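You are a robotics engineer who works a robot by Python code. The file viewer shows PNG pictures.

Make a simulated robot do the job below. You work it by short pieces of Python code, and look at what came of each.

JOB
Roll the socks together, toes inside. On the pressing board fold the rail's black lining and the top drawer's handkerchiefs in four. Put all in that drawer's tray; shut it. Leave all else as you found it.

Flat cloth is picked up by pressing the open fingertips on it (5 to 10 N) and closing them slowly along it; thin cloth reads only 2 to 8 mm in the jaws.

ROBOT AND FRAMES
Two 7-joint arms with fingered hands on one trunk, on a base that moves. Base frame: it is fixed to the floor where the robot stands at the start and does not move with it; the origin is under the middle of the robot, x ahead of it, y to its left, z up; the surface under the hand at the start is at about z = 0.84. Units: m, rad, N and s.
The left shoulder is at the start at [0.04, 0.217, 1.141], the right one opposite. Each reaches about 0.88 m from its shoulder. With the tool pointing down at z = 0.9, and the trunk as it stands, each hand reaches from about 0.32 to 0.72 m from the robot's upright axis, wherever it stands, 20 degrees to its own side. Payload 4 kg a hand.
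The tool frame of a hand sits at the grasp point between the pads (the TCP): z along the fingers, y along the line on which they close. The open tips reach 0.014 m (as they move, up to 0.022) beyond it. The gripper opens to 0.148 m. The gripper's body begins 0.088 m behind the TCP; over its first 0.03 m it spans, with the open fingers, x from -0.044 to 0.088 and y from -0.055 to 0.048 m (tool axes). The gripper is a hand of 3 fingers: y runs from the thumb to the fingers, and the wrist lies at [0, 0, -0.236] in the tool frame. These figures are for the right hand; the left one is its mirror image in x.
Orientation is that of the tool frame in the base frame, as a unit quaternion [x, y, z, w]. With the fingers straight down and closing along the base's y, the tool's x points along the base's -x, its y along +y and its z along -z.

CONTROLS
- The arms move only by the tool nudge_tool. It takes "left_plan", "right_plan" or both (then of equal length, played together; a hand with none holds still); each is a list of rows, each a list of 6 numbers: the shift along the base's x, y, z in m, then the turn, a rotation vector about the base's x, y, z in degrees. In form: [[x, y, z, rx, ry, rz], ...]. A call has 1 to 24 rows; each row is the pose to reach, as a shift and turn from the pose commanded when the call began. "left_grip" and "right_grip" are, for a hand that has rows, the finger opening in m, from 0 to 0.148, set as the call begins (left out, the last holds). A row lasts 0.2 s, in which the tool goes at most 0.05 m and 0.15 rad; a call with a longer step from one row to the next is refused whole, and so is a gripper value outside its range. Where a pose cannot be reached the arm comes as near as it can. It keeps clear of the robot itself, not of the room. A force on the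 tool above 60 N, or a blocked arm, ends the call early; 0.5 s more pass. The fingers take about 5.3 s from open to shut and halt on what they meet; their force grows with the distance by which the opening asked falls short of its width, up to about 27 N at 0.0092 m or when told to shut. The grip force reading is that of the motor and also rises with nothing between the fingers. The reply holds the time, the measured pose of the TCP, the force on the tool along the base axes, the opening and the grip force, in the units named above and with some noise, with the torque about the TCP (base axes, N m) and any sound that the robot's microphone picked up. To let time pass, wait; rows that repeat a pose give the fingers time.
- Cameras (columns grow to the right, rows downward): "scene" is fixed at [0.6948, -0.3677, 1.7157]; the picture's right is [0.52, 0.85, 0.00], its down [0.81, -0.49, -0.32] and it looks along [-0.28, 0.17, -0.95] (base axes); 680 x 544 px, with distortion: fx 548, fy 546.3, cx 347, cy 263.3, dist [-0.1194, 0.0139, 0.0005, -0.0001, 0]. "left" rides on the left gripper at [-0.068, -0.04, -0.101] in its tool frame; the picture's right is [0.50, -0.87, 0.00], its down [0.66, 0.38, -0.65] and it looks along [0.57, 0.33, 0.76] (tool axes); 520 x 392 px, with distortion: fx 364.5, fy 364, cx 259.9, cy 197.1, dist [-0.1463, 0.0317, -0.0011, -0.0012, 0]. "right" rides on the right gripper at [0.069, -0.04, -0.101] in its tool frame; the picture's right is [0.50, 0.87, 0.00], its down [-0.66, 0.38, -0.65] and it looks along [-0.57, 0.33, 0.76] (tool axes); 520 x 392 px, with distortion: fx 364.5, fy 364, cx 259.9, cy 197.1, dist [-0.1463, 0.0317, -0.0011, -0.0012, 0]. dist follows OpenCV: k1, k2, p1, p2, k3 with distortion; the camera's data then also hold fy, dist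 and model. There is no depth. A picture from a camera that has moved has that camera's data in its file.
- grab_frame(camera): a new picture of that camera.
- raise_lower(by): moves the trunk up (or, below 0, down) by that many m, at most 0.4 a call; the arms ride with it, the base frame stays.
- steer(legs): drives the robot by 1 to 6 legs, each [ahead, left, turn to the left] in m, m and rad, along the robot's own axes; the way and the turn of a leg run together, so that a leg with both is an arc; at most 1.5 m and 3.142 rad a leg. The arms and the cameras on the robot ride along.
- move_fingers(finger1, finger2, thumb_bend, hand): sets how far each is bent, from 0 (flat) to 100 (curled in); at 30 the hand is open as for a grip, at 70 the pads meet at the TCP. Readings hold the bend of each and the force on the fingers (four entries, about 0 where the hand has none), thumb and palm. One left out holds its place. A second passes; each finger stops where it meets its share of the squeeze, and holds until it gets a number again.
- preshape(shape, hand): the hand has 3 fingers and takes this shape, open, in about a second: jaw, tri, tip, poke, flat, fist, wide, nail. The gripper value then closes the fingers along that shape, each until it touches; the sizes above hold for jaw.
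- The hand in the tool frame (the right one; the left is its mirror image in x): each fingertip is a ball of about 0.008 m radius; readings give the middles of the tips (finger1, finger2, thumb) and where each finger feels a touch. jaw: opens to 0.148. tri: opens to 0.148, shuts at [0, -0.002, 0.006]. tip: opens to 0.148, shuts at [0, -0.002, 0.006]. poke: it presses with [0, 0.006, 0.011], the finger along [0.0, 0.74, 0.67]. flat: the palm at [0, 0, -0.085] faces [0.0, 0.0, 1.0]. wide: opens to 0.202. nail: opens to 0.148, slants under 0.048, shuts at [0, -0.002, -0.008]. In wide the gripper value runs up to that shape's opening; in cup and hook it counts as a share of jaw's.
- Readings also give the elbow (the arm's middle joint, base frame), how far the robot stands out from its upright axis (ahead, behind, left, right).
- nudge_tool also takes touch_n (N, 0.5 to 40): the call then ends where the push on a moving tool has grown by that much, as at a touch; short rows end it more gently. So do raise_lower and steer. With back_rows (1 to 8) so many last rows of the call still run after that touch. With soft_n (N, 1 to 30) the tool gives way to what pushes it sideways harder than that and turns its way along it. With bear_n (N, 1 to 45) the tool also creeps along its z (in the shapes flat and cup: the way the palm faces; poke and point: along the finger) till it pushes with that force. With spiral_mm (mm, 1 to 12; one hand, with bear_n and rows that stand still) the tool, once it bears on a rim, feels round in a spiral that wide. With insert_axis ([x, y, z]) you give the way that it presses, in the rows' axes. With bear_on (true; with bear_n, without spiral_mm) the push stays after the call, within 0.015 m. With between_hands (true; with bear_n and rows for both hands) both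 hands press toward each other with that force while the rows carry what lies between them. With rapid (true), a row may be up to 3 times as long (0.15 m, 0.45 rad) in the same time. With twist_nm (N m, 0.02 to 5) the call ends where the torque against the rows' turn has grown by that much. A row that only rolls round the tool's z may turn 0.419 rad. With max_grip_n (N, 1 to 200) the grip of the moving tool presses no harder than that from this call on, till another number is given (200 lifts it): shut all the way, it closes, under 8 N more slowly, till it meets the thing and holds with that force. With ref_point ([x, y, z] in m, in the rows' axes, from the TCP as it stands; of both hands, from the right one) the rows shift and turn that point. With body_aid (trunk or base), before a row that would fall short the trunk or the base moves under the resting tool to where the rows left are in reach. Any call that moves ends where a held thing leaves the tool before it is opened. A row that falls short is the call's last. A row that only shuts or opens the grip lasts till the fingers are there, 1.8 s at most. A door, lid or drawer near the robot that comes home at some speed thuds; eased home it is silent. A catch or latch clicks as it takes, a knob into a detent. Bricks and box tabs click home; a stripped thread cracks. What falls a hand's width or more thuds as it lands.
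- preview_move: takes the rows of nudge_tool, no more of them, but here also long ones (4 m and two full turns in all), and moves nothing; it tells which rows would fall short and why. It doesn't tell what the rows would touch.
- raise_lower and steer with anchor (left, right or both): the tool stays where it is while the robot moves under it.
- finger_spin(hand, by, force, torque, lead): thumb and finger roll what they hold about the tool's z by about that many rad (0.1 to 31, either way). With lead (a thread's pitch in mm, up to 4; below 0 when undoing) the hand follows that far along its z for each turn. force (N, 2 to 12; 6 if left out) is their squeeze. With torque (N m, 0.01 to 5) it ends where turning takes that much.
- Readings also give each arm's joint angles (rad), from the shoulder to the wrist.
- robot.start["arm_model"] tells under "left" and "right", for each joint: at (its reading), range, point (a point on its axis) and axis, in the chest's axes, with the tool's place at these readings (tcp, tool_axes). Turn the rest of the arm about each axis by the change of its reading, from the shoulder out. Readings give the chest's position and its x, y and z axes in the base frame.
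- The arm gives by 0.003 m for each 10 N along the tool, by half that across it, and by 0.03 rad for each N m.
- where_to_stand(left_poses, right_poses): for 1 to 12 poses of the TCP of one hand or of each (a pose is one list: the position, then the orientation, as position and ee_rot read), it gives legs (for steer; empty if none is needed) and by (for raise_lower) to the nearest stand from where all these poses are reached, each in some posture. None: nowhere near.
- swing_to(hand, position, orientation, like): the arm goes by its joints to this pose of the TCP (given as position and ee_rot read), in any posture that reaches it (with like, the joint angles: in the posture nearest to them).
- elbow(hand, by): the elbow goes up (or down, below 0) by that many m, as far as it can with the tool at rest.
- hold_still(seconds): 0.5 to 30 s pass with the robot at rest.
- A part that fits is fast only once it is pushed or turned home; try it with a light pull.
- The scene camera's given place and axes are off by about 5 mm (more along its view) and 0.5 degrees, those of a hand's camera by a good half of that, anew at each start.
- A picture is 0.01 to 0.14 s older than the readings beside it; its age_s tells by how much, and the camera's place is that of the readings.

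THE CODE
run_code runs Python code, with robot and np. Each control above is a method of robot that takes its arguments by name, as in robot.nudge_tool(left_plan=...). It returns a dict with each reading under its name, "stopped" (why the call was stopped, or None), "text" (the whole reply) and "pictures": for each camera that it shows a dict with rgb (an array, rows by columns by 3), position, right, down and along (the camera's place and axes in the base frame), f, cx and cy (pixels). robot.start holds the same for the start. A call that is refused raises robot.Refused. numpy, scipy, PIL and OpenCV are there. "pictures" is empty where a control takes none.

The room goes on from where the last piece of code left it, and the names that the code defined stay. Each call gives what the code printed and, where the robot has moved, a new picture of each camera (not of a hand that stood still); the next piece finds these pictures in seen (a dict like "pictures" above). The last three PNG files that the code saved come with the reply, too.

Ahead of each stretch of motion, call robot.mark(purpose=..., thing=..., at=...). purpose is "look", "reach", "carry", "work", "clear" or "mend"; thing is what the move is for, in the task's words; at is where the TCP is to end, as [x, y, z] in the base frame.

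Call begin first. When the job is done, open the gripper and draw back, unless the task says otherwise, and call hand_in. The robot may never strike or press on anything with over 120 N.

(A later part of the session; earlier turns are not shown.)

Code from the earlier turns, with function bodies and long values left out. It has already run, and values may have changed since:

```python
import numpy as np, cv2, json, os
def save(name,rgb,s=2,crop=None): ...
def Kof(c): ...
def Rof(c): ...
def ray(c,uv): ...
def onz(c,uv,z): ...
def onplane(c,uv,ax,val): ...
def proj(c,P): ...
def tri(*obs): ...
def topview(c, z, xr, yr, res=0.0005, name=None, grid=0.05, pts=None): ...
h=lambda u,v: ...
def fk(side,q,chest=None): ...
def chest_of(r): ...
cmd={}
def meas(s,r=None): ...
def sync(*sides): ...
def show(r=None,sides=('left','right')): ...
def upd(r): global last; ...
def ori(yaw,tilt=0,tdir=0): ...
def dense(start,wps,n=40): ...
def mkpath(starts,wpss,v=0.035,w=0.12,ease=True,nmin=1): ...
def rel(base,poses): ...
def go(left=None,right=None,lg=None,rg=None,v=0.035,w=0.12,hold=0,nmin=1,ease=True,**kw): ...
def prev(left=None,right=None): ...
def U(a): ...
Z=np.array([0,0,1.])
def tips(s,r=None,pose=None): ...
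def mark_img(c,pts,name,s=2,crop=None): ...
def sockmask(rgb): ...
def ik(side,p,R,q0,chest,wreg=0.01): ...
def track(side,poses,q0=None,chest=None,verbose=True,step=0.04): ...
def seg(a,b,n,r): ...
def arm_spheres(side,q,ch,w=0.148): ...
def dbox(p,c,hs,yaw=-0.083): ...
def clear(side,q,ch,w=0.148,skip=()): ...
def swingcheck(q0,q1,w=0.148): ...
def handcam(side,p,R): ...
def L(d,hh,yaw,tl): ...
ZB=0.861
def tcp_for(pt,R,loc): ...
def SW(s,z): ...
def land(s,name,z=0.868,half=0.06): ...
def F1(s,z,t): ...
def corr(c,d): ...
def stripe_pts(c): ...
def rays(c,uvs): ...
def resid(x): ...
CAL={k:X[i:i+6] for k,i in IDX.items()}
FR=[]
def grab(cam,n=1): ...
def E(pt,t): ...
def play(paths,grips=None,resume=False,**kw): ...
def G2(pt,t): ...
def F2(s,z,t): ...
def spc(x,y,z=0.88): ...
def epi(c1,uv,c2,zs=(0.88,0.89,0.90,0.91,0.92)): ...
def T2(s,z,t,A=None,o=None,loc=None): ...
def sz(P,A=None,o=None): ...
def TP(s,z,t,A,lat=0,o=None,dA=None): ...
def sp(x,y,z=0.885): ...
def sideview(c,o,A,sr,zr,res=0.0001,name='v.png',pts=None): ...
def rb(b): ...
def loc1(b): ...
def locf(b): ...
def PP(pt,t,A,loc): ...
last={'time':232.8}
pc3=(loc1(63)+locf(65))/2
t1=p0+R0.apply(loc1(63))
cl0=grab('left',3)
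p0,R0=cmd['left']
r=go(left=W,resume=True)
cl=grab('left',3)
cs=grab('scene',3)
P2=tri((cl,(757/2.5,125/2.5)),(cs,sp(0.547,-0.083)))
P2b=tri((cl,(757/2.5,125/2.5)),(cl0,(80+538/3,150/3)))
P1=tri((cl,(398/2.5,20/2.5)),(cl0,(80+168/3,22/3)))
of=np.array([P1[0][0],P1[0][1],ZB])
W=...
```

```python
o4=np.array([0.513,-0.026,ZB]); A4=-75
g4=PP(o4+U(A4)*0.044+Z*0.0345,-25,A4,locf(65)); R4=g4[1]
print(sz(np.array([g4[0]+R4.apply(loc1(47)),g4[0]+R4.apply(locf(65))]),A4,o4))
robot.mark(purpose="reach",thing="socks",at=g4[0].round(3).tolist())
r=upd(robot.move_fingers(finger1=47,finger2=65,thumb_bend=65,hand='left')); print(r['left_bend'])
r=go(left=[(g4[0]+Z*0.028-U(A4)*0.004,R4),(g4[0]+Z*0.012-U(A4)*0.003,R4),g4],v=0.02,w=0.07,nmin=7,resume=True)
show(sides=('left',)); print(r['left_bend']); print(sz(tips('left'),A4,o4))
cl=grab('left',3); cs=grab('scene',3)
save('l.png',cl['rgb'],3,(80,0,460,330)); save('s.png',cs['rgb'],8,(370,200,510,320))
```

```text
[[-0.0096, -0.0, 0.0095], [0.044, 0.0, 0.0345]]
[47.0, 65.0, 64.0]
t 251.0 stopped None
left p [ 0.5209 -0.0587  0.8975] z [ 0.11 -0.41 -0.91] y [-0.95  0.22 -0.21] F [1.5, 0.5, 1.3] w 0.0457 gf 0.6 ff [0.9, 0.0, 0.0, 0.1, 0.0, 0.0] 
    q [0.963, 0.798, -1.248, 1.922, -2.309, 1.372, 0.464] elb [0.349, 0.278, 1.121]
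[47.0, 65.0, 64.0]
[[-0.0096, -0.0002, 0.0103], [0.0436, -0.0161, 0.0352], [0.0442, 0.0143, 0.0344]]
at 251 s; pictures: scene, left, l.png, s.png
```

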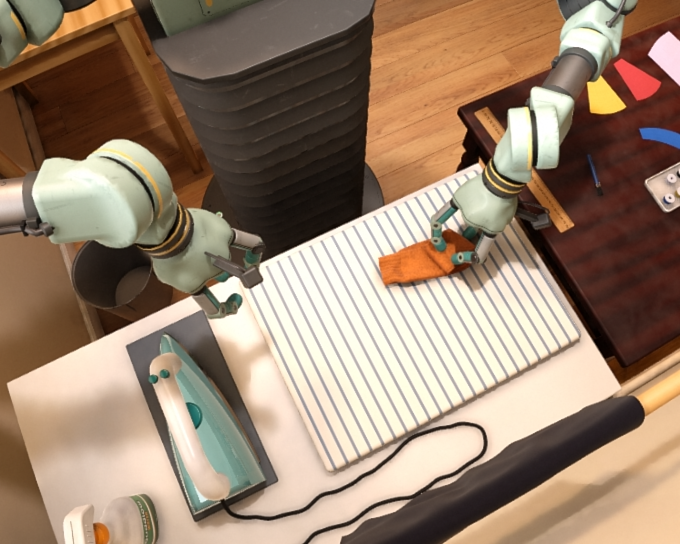

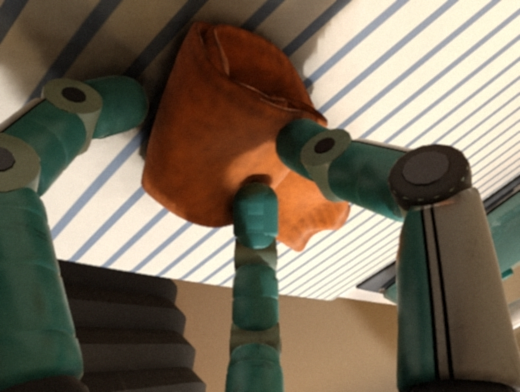

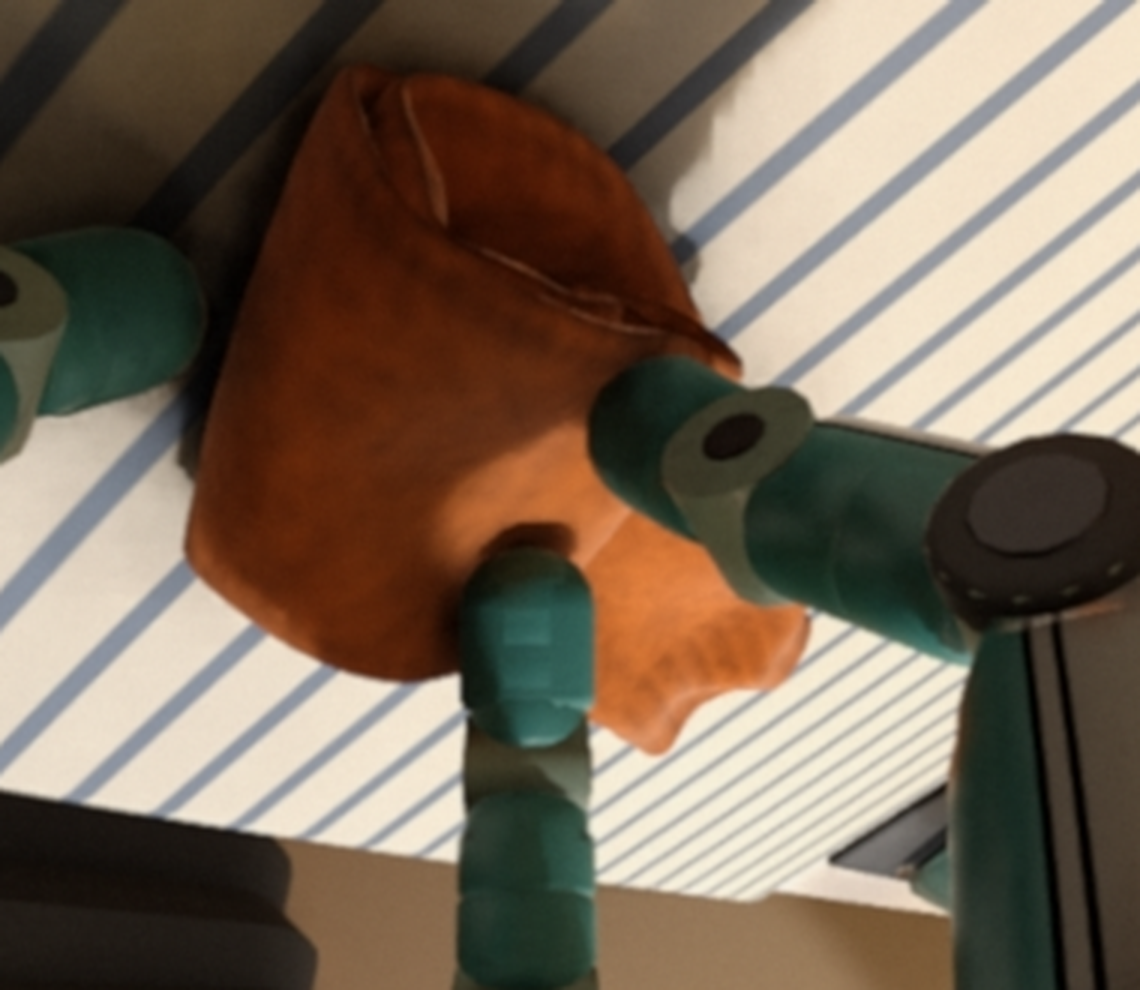

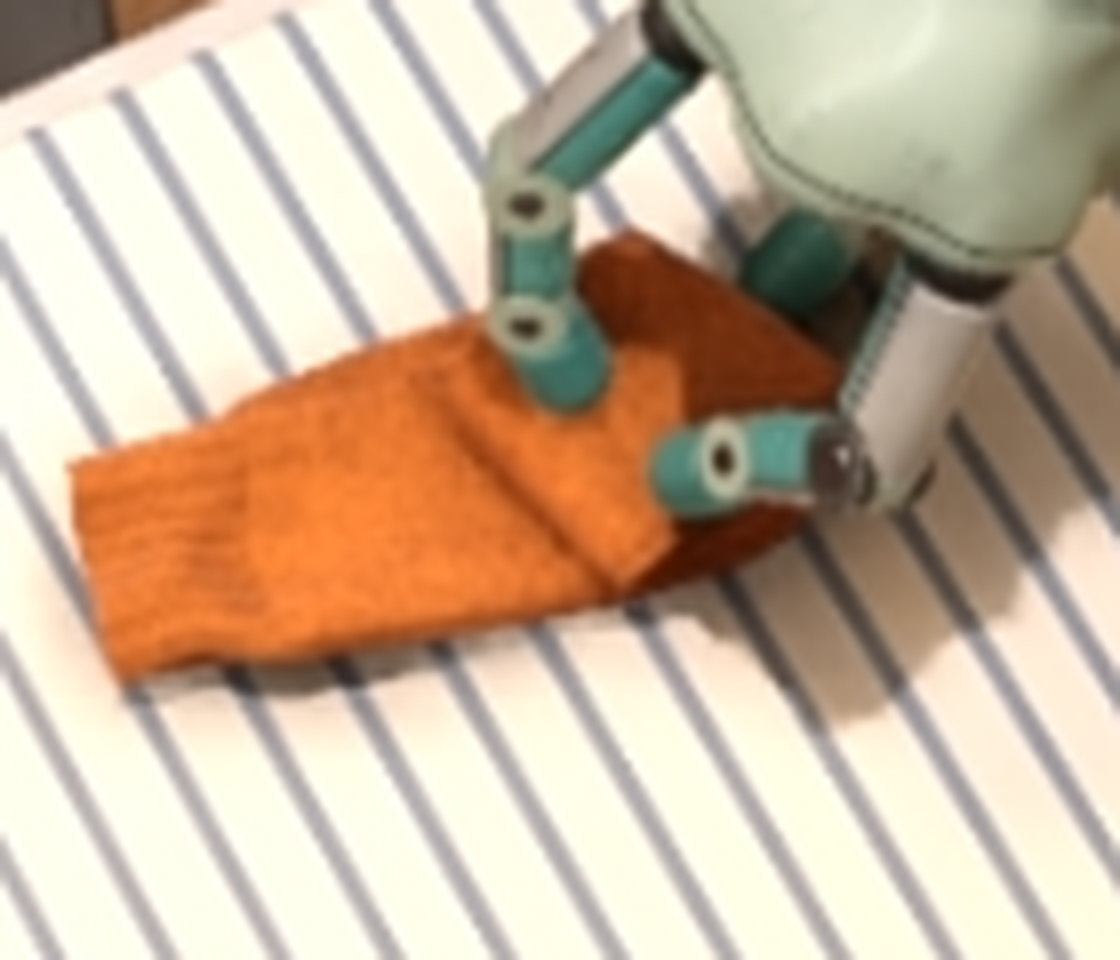

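```python
robot.mark(purpose="work",thing="socks",at=[0.505,-0.122,0.895])
r=upd(robot.move_fingers(finger1=64,hand='left')); print(r['left_bend'],r['time'])
show(sides=('left',)); print(r['left_bend']); print(sz(tips('left'),A4,o4))
cl=grab('left',3); cs=grab('scene',3)
save('l.png',cl['rgb'],3,(80,0,460,330)); save('s.png',cs['rgb'],8,(370,200,510,320))
```

```text
[55.0, 65.0, 64.0] 251.8
t 251.8 stopped None
left p [ 0.5211 -0.0584  0.8973] z [ 0.11 -0.41 -0.91] y [-0.95  0.22 -0.21] F [1.5, 0.2, 0.3] w 0.032 gf 0.2 ff [0.1, 0.0, 0.1, 0.0, 0.0, 0.0] 
    q [0.963, 0.798, -1.248, 1.92, -2.309, 1.37, 0.463] elb [0.349, 0.278, 1.121]
[55.0, 65.0, 64.0]
[[0.0035, -0.0012, 0.0159], [0.0434, -0.0158, 0.035], [0.0439, 0.0146, 0.0342]]
at 252 s; pictures: scene, left, l.png, s.png
```

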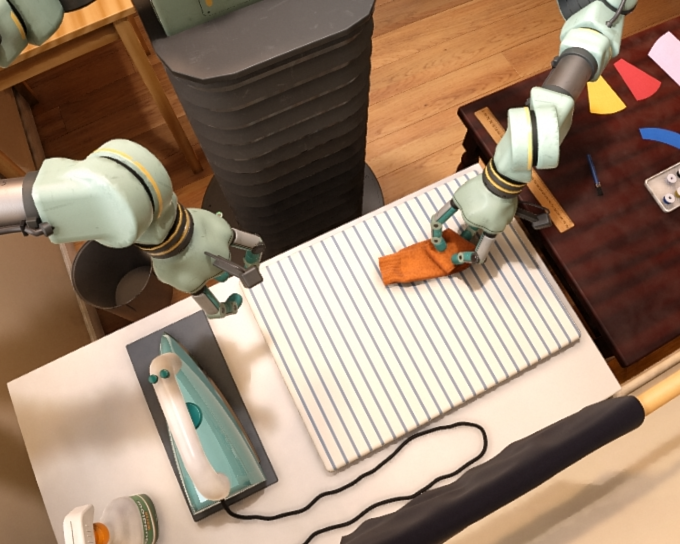

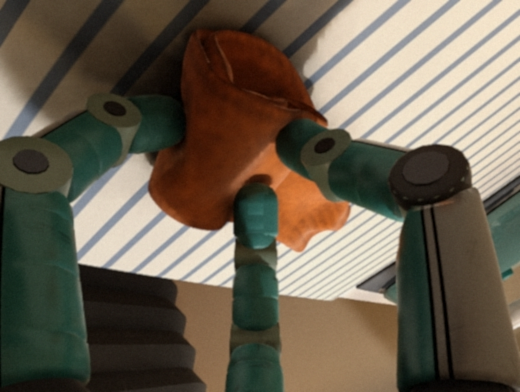

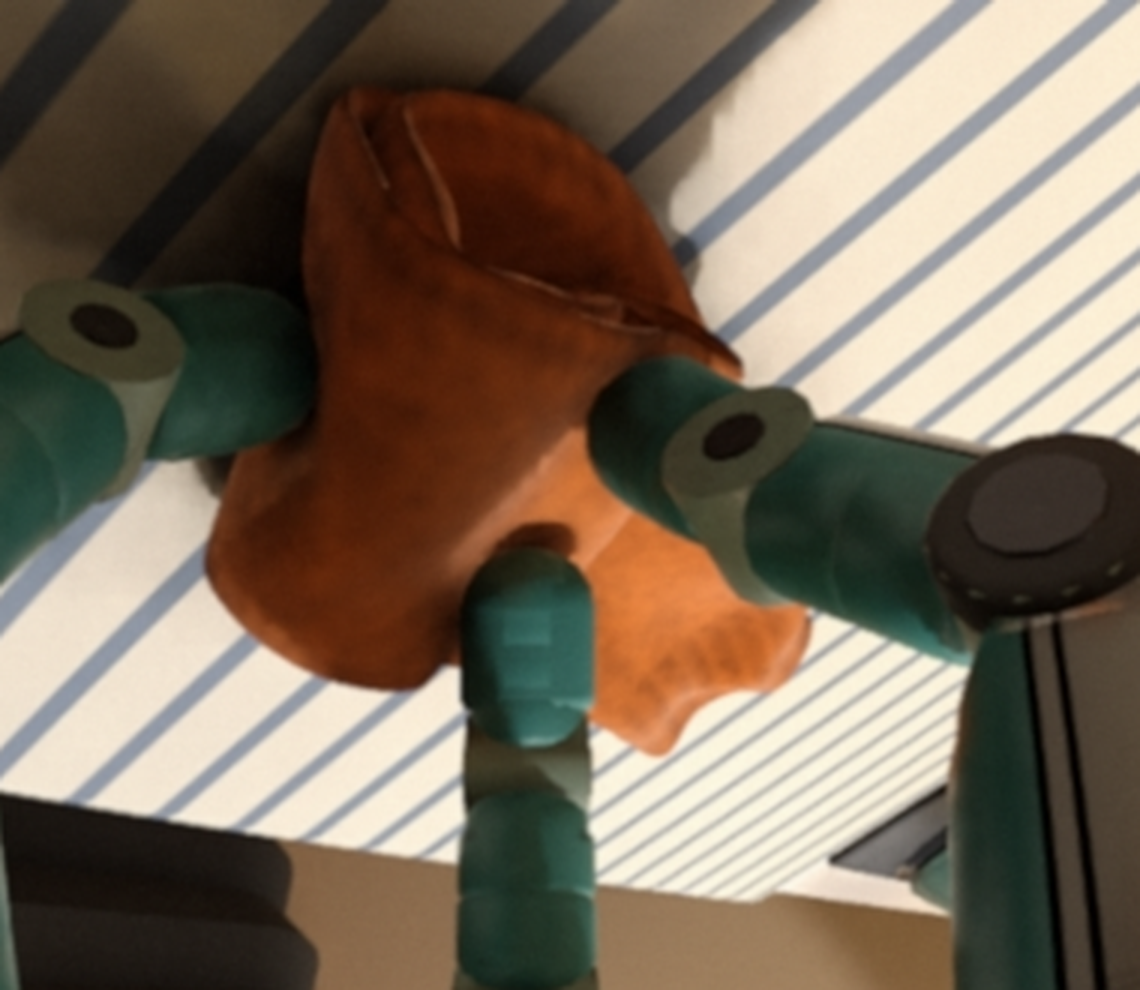

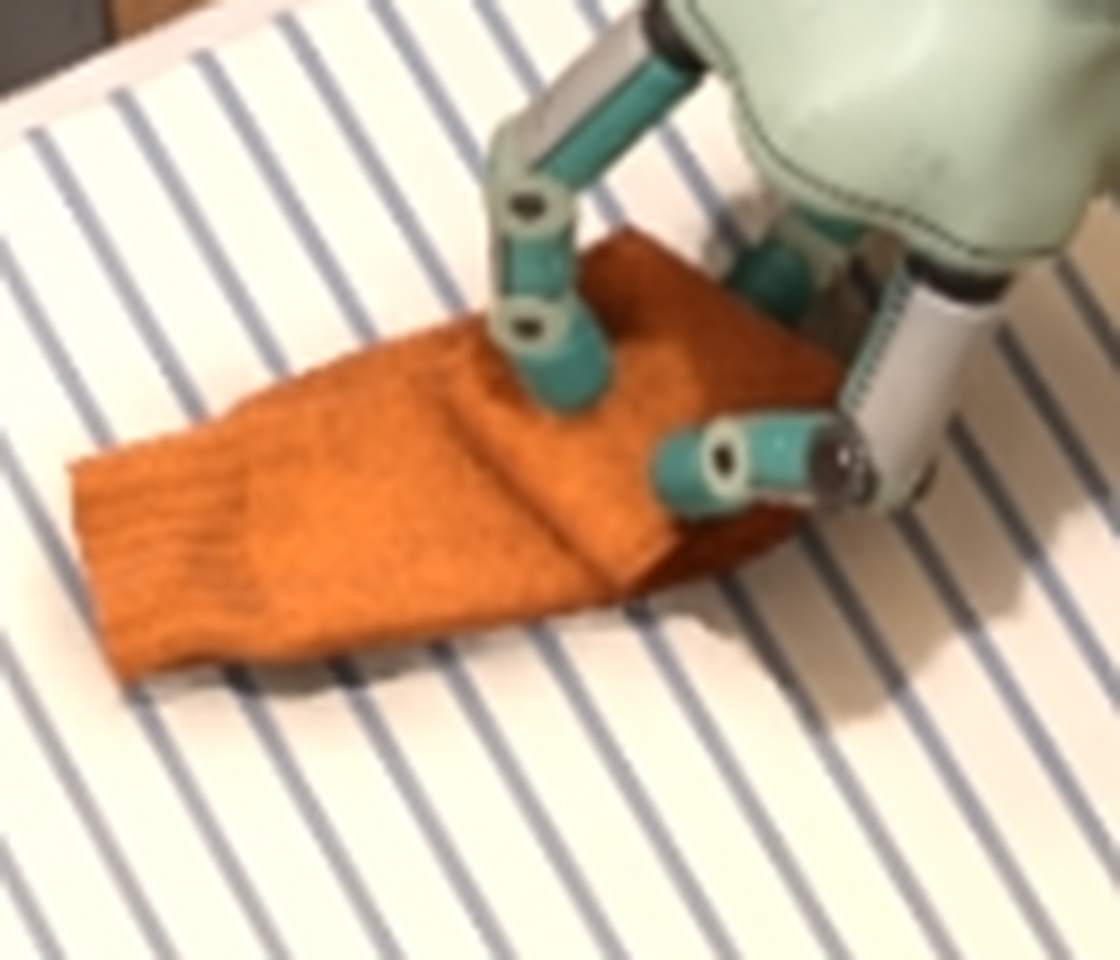

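```python
r=upd(robot.move_fingers(finger1=65,hand='left')); print(r['left_bend'],r['time'])
show(sides=('left',)); print(r['left_bend']); print(sz(tips('left'),A4,o4))
cl=grab('left',3); cs=grab('scene',3)
save('l.png',cl['rgb'],3,(80,0,460,330)); save('s.png',cs['rgb'],8,(370,200,510,320))
```

```text
[64.0, 65.0, 64.0] 252.7
t 252.7 stopped None
left p [ 0.5211 -0.0582  0.8973] z [ 0.11 -0.41 -0.91] y [-0.95  0.22 -0.21] F [1.3, 0.0, 0.3] w 0.0162 gf 0.0 ff [0.1, 0.0, 0.1, 0.0, 0.1, 0.1] 
    q [0.963, 0.798, -1.248, 1.92, -2.309, 1.37, 0.463] elb [0.349, 0.278, 1.121]
[64.0, 65.0, 64.0]
[[0.0188, -0.0005, 0.0231], [0.0432, -0.0157, 0.0349], [0.0437, 0.0147, 0.0342]]
at 253 s; pictures: scene, left, l.png, s.png
```

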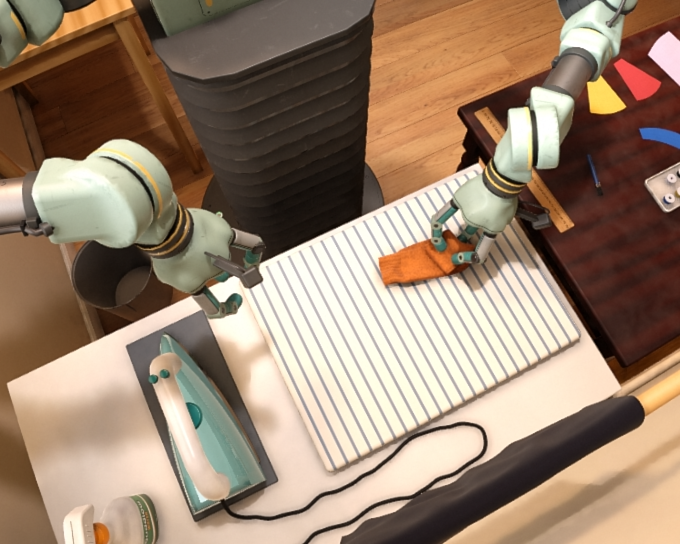

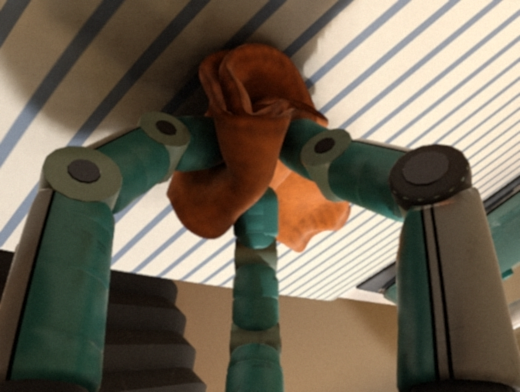

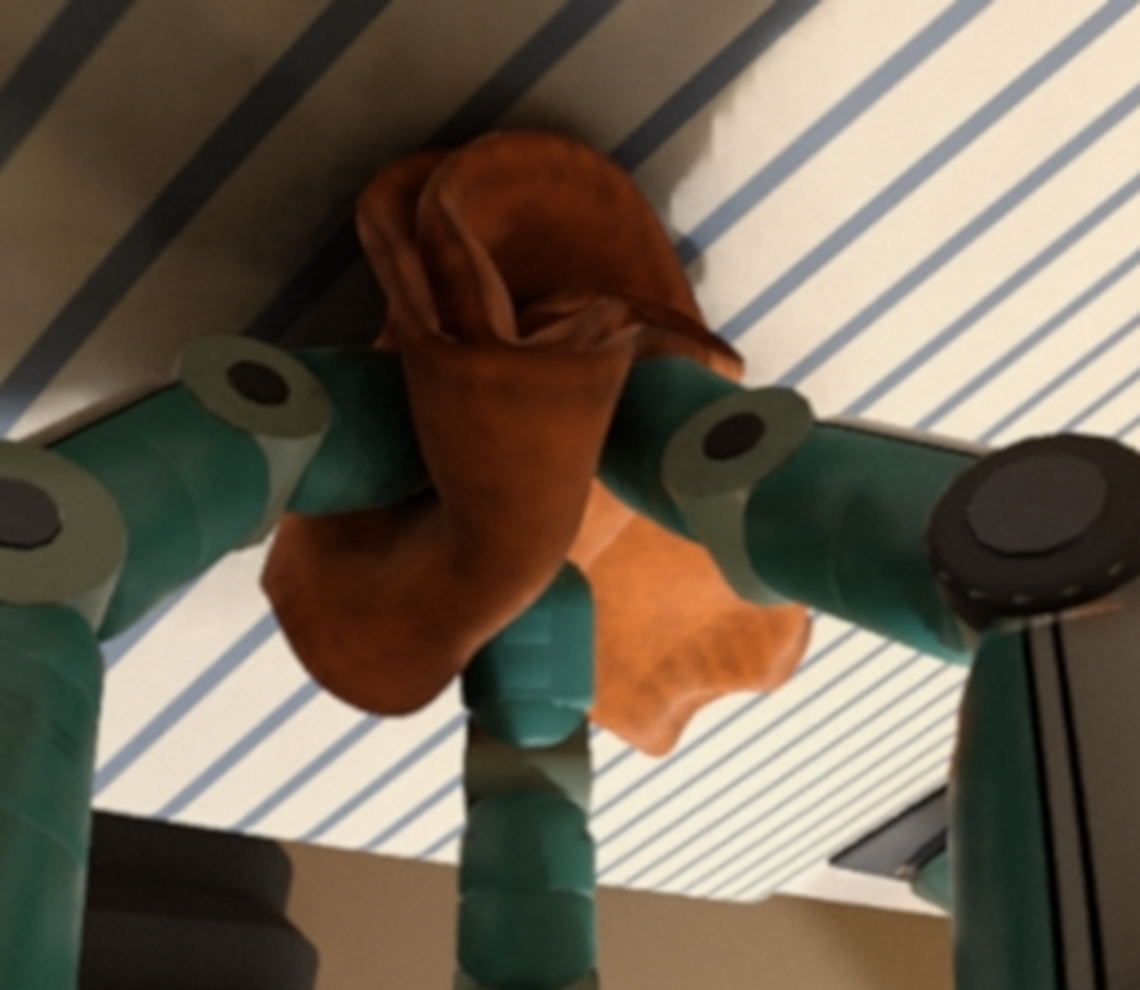

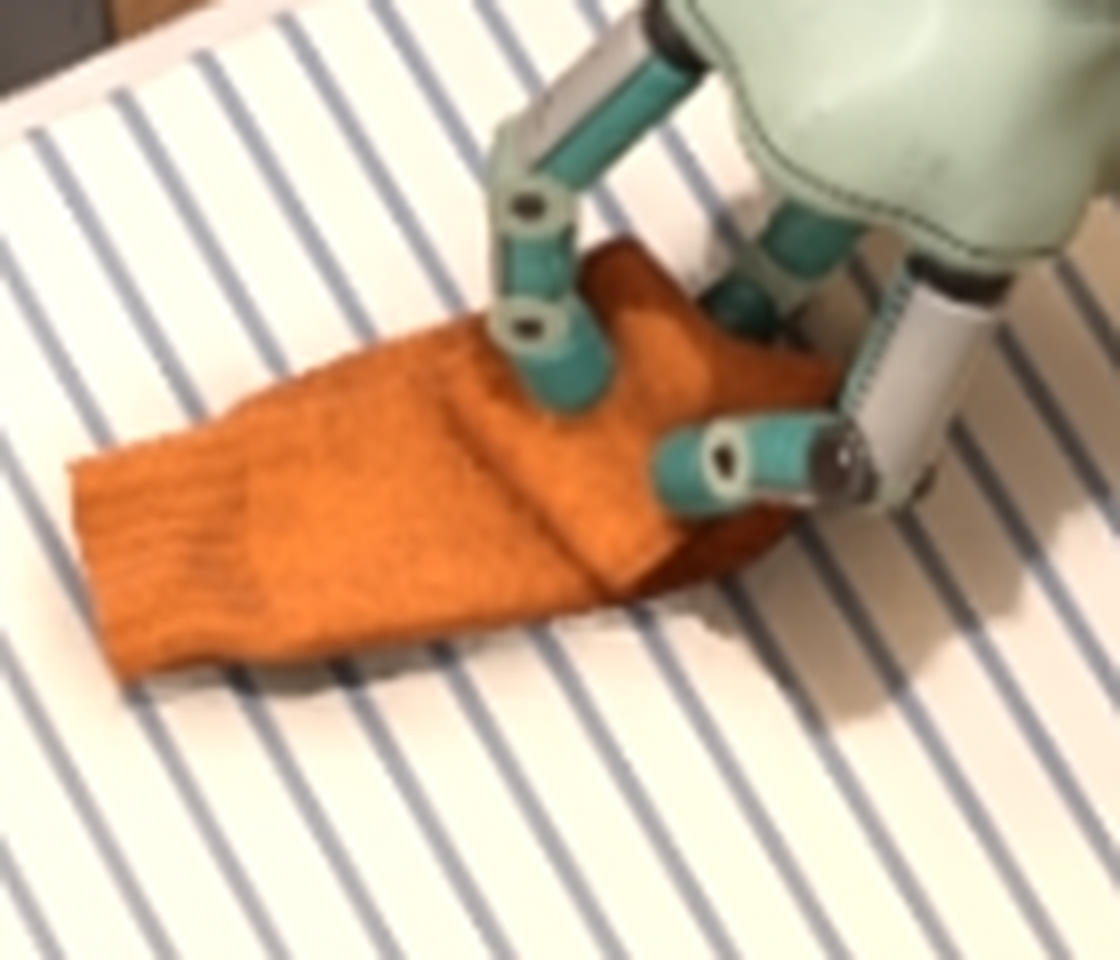

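```python
pc4=(loc1(65)+locf(64.5))/2
W=[PP([0.522,-0.066,ZB+0.040],0,-80,pc4),PP([0.519,-0.085,ZB+0.047],32,-92,pc4),PP([0.512,-0.103,ZB+0.043],56,-99,pc4),PP([0.506,-0.118,ZB+0.033],61,-102,pc4)]
q=track('left',W)
r=go(left=W,w=0.11,resume=True)
show(sides=('left',)); print(r['left_bend']); print(tips('left'))
cl=grab('left',3); cs=grab('scene',3)
save('l.png',cl['rgb'],3,(80,0,460,392)); save('s.png',cs['rgb'],8,(360,200,500,320))
```

```text
[ 0.52 -0.07  0.91] err 0.000 0.0 q [ 1.27  0.53 -1.55  1.76 -2.42  1.8   0.41] elb [0.43 0.19 1.17] wr [ 0.52 -0.07  1.14]
[ 0.52 -0.09  0.91] err 0.000 0.0 q [ 1.47  0.09 -1.96  1.46 -2.44  2.14  0.19] elb [0.46 0.03 1.22] wr [ 0.51 -0.22  1.11]
[ 0.51 -0.11  0.9 ] err 0.000 0.0 q [ 1.45 -0.27 -2.31  1.14 -2.45  2.33 -0.02] elb [ 0.43 -0.09  1.21] wr [ 0.48 -0.3   1.04]
[ 0.5  -0.13  0.89] err 0.000 0.0 q [ 1.39 -0.38 -2.41  1.03 -2.46  2.36 -0.08] elb [ 0.41 -0.12  1.19] wr [ 0.46 -0.33  1.01]
t 256.4 stopped None
left p [ 0.5078 -0.1167  0.9   ] z [ 0.15  0.83 -0.54] y [-0.81  0.41  0.42] F [1.5, 0.2, 0.9] w 0.0158 gf 0.1 ff [0.0, 0.1, 0.0, 0.0, 0.0, 0.1] 
    q [1.443, -0.298, -2.34, 1.152, -2.438, 2.33, 0.002] elb [0.424, -0.0991, 1.206]
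[64.0, 65.0, 64.0]
[[ 0.5104 -0.102   0.9125]
 [ 0.4929 -0.114   0.8898]
 [ 0.5229 -0.1187  0.8894]]
at 256 s; pictures: scene, left, l.png, s.png
```

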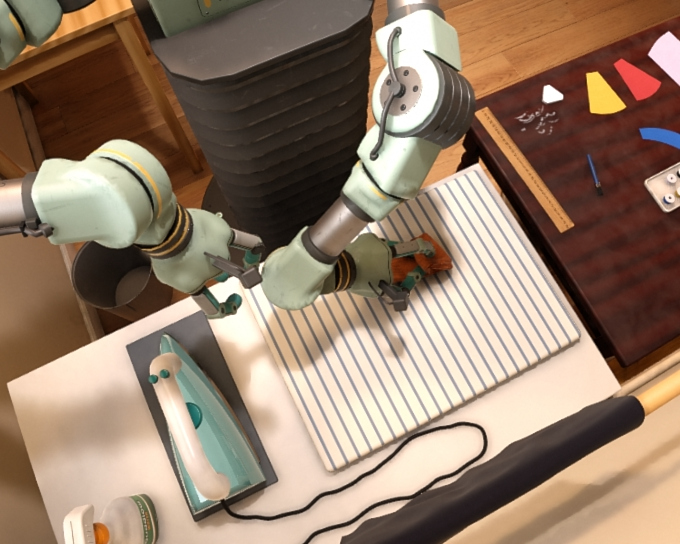

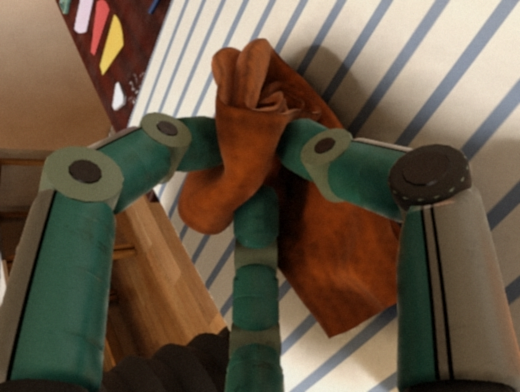

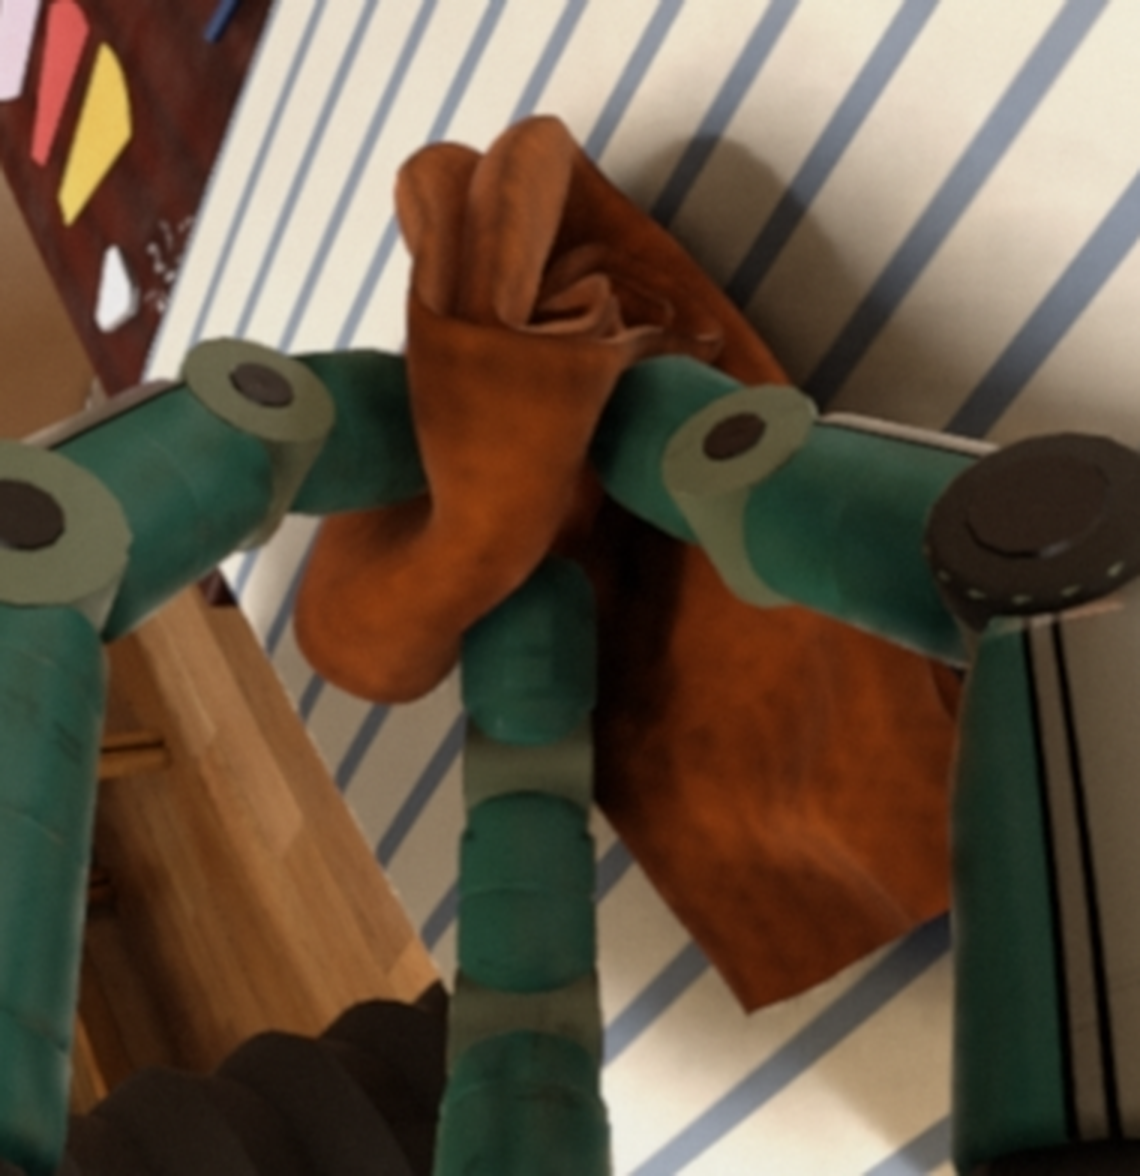

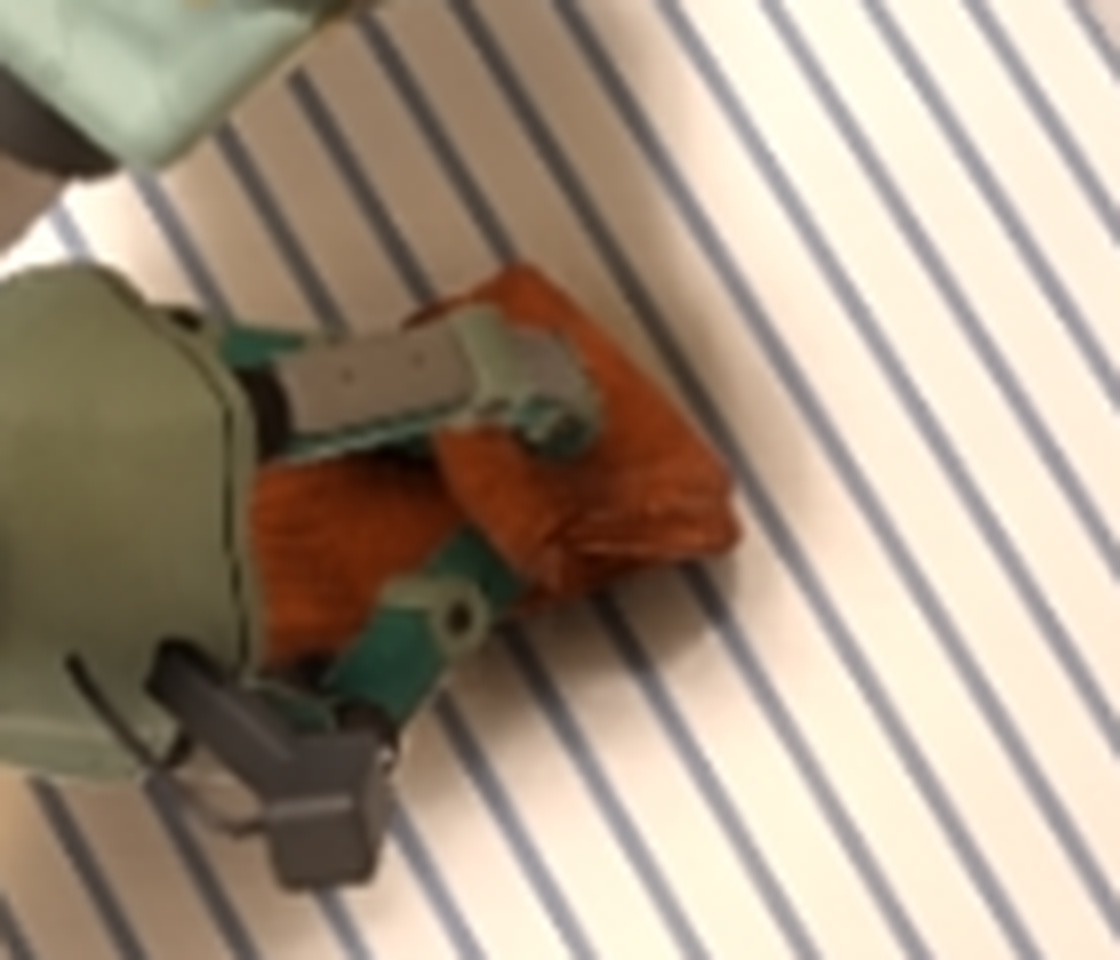

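```python
print(last['text'][:900])
print('cuff near corner',onz(cl,(330,337),0.872))
print('rear far', tri((cl,(80+545/3,118/3)),(cs,(360+735/8,200+535/8))))
print('rear far B', tri((cl,(80+430/3,148/3)),(cs,(360+728/8,200+478/8))))
print(cmd['left'][0], meas('left')[0])
sideview(cl,np.array([0.545,-0.06,ZB]),-102,(-0.02,0.10),(-0.01,0.07))
topview(cl,0.868,(0.42,0.60),(-0.22,-0.02),0.0002,'t.png',grid=0.02)
```

```text
time: 256.4
left_position: [0.5078, -0.1167, 0.9]
left_ee_rot: [-0.371, 0.794, 0.394, 0.278]
left_ft_force: [1.5, 0.2, 0.9]
left_wrist_torque: [-0.17, 0.11, 0.25]
left_width: 0.0158
left_grasp_force: 0.1
left_shape: fingers
left_bend: [64.0, 65.0, 64.0]
left_finger forces: [0.0, 0.1, 0.0, 0.0, 0.0, 0.1]
left_fingertips: [[-0.0161, 0.0093, 0.0059], [0.015, 0.0089, 0.0055], [-0.0001, -0.0175, 0.0063]]
left_joint angles: [1.443, -0.298, -2.34, 1.152, -2.438, 2.33, 0.002]
left_elbow: [0.424, -0.0991, 1.206]
left hand out of reach, approached as far as the arm can: row 15 (row 15: the arm would meet the other arm; short by 0.005 m and 0.035 rad)
right_position: [0.4501, -0.3803, 1.06]
right_ee_rot: [0.991, 0.002, 0.086, -0.099]
right_ft_force: [-0.2, -1.3, 1.2]
right_wrist_torque: [0.15, 0.0, 0.03]
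right_width: 0.0295
right_grasp_force: 0.1
right_shape: jaw
right_bend: [62.0, 62.0, 62.0]
righ
cuff near corner [ 0.4672 -0.166   0.872 ]
rear far (array([ 0.5464, -0.0765,  0.8881]), [0.0008, 0.0008])
rear far B (array([ 0.5383, -0.0759,  0.9028]), [0.0005, 0.0005])
[ 0.5045 -0.1251  0.8933] [ 0.5078 -0.1167  0.9   ]
at 256 s; pictures: v.png, t.png
```

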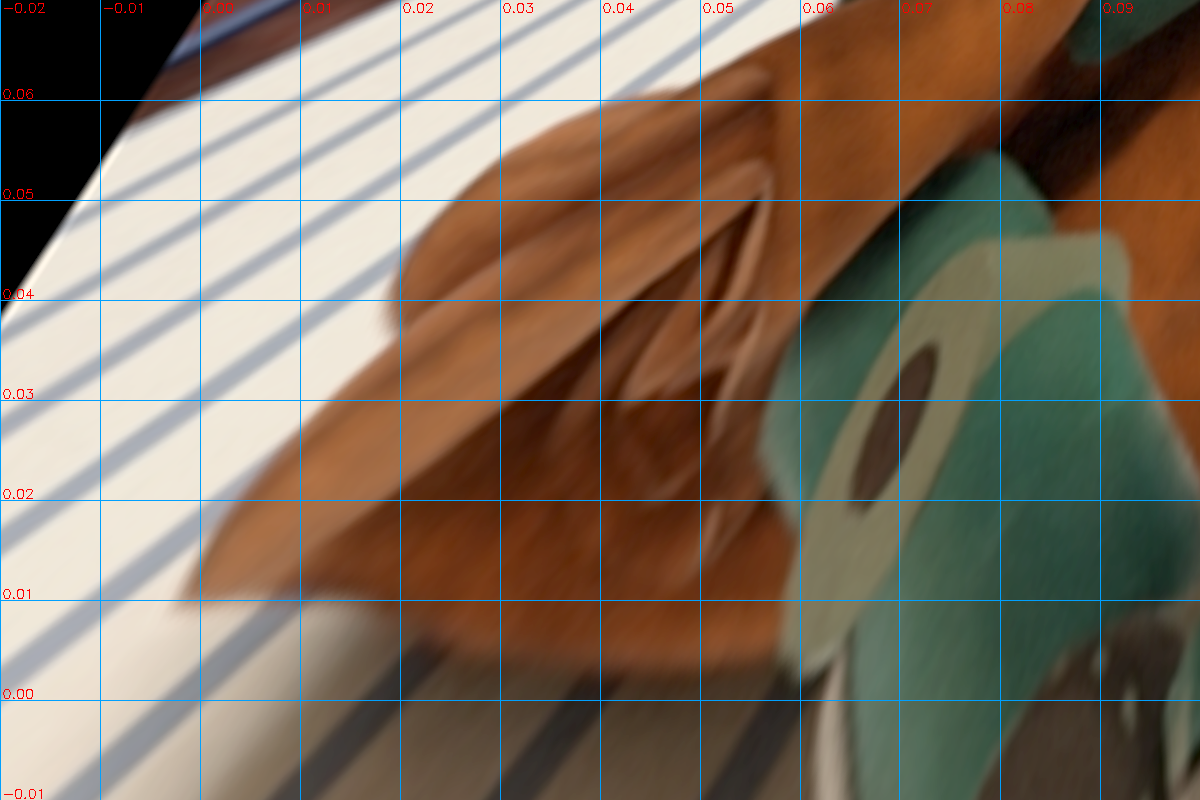

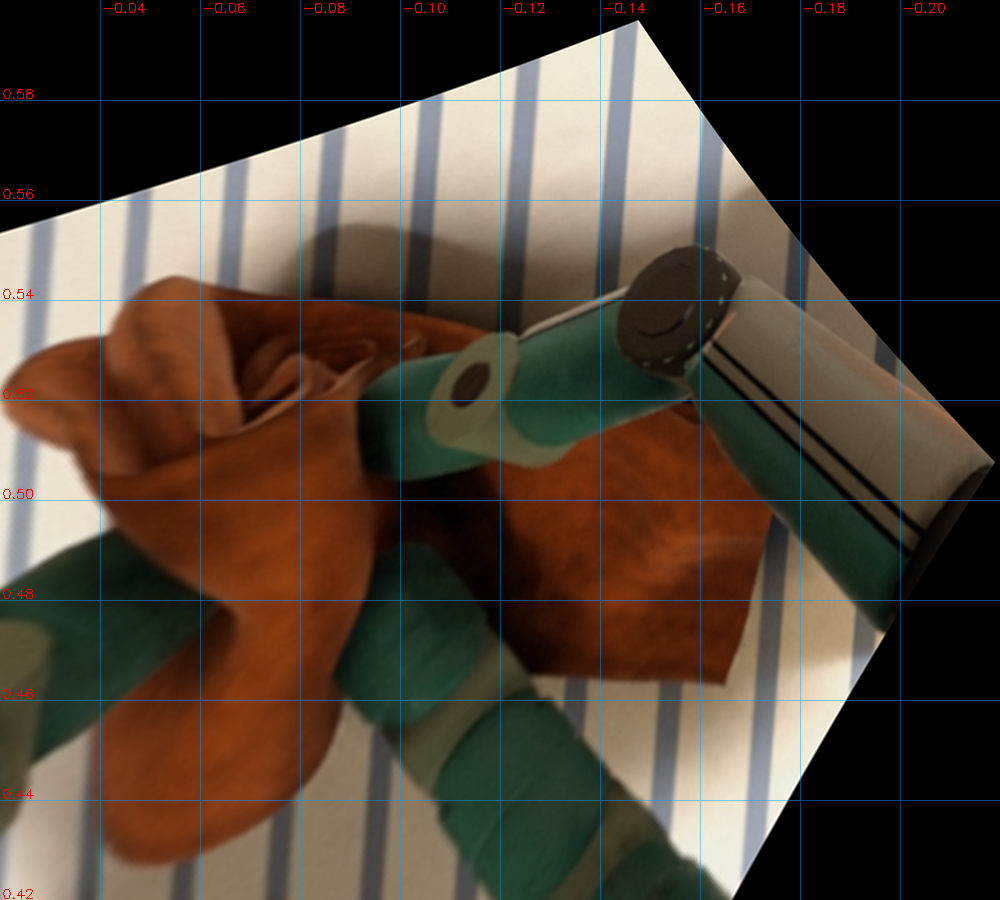

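```python
sync('left')
pr=np.array([0.43,-0.44,1.15]); Rr=cmd['right'][1]
q=track('right',[(pr,Rr)]); print(clear('right',q,chest_of(last),0.03))
robot.mark(purpose="clear",thing="socks",at=pr.tolist())
r=go(right=[(pr,Rr)])
robot.mark(purpose="work",thing="socks",at=[0.503,-0.13,0.892])
W=[PP([0.507,-0.116,ZB+0.035],61,-102,pc4),PP([0.505,-0.124,ZB+0.029],56,-102,pc4),PP([0.504,-0.128,ZB+0.027],47,-102,pc4)]
r=go(left=W,w=0.07,v=0.01,resume=True)
show(sides=('left',)); print(r['left_bend']); print(tips('left'))
cl=grab('left',3); cs=grab('scene',3)
save('l.png',cl['rgb'],3,(80,0,460,392)); save('s.png',cs['rgb'],8,(360,200,500,320))
```

```text
[ 0.43 -0.44  1.15] err 0.000 0.0 q [ 2.02  1.1  -1.75  2.18 -1.81  1.65 -1.08] elb [ 0.21 -0.7   1.35] wr [ 0.39 -0.49  1.38]
{'handle': np.float64(0.15330071821715244), 'iron': np.float64(0.2101225955632628), 'bottle': np.float64(0.2249288100188458), 'wall': np.float64(0.12446741957215175), 'top': np.float64(0.2865653706533622), 'board': np.float64(0.2743432021897291), 'lining': np.float64(0.24695555812332456), 'rail': np.float64(0.2588772571262812)}
t 260.3 stopped None
left p [ 0.503  -0.1343  0.8891] z [ 0.15  0.71 -0.68] y [-0.77  0.52  0.37] F [1.3, -0.5, 1.4] w 0.0158 gf 0.0 ff [0.0, 0.1, 0.0, 0.0, 0.1, 0.1] 
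    q [1.433, -0.195, -2.166, 1.281, -2.498, 2.25, 0.075] elb [0.437, -0.067, 1.205]
[64.0, 65.0, 64.0]
[[ 0.5066 -0.1177  0.8986]
 [ 0.4877 -0.1328  0.8791]
 [ 0.5176 -0.1388  0.8784]]
at 261 s; pictures: scene, right, left, l.png, s.png
```

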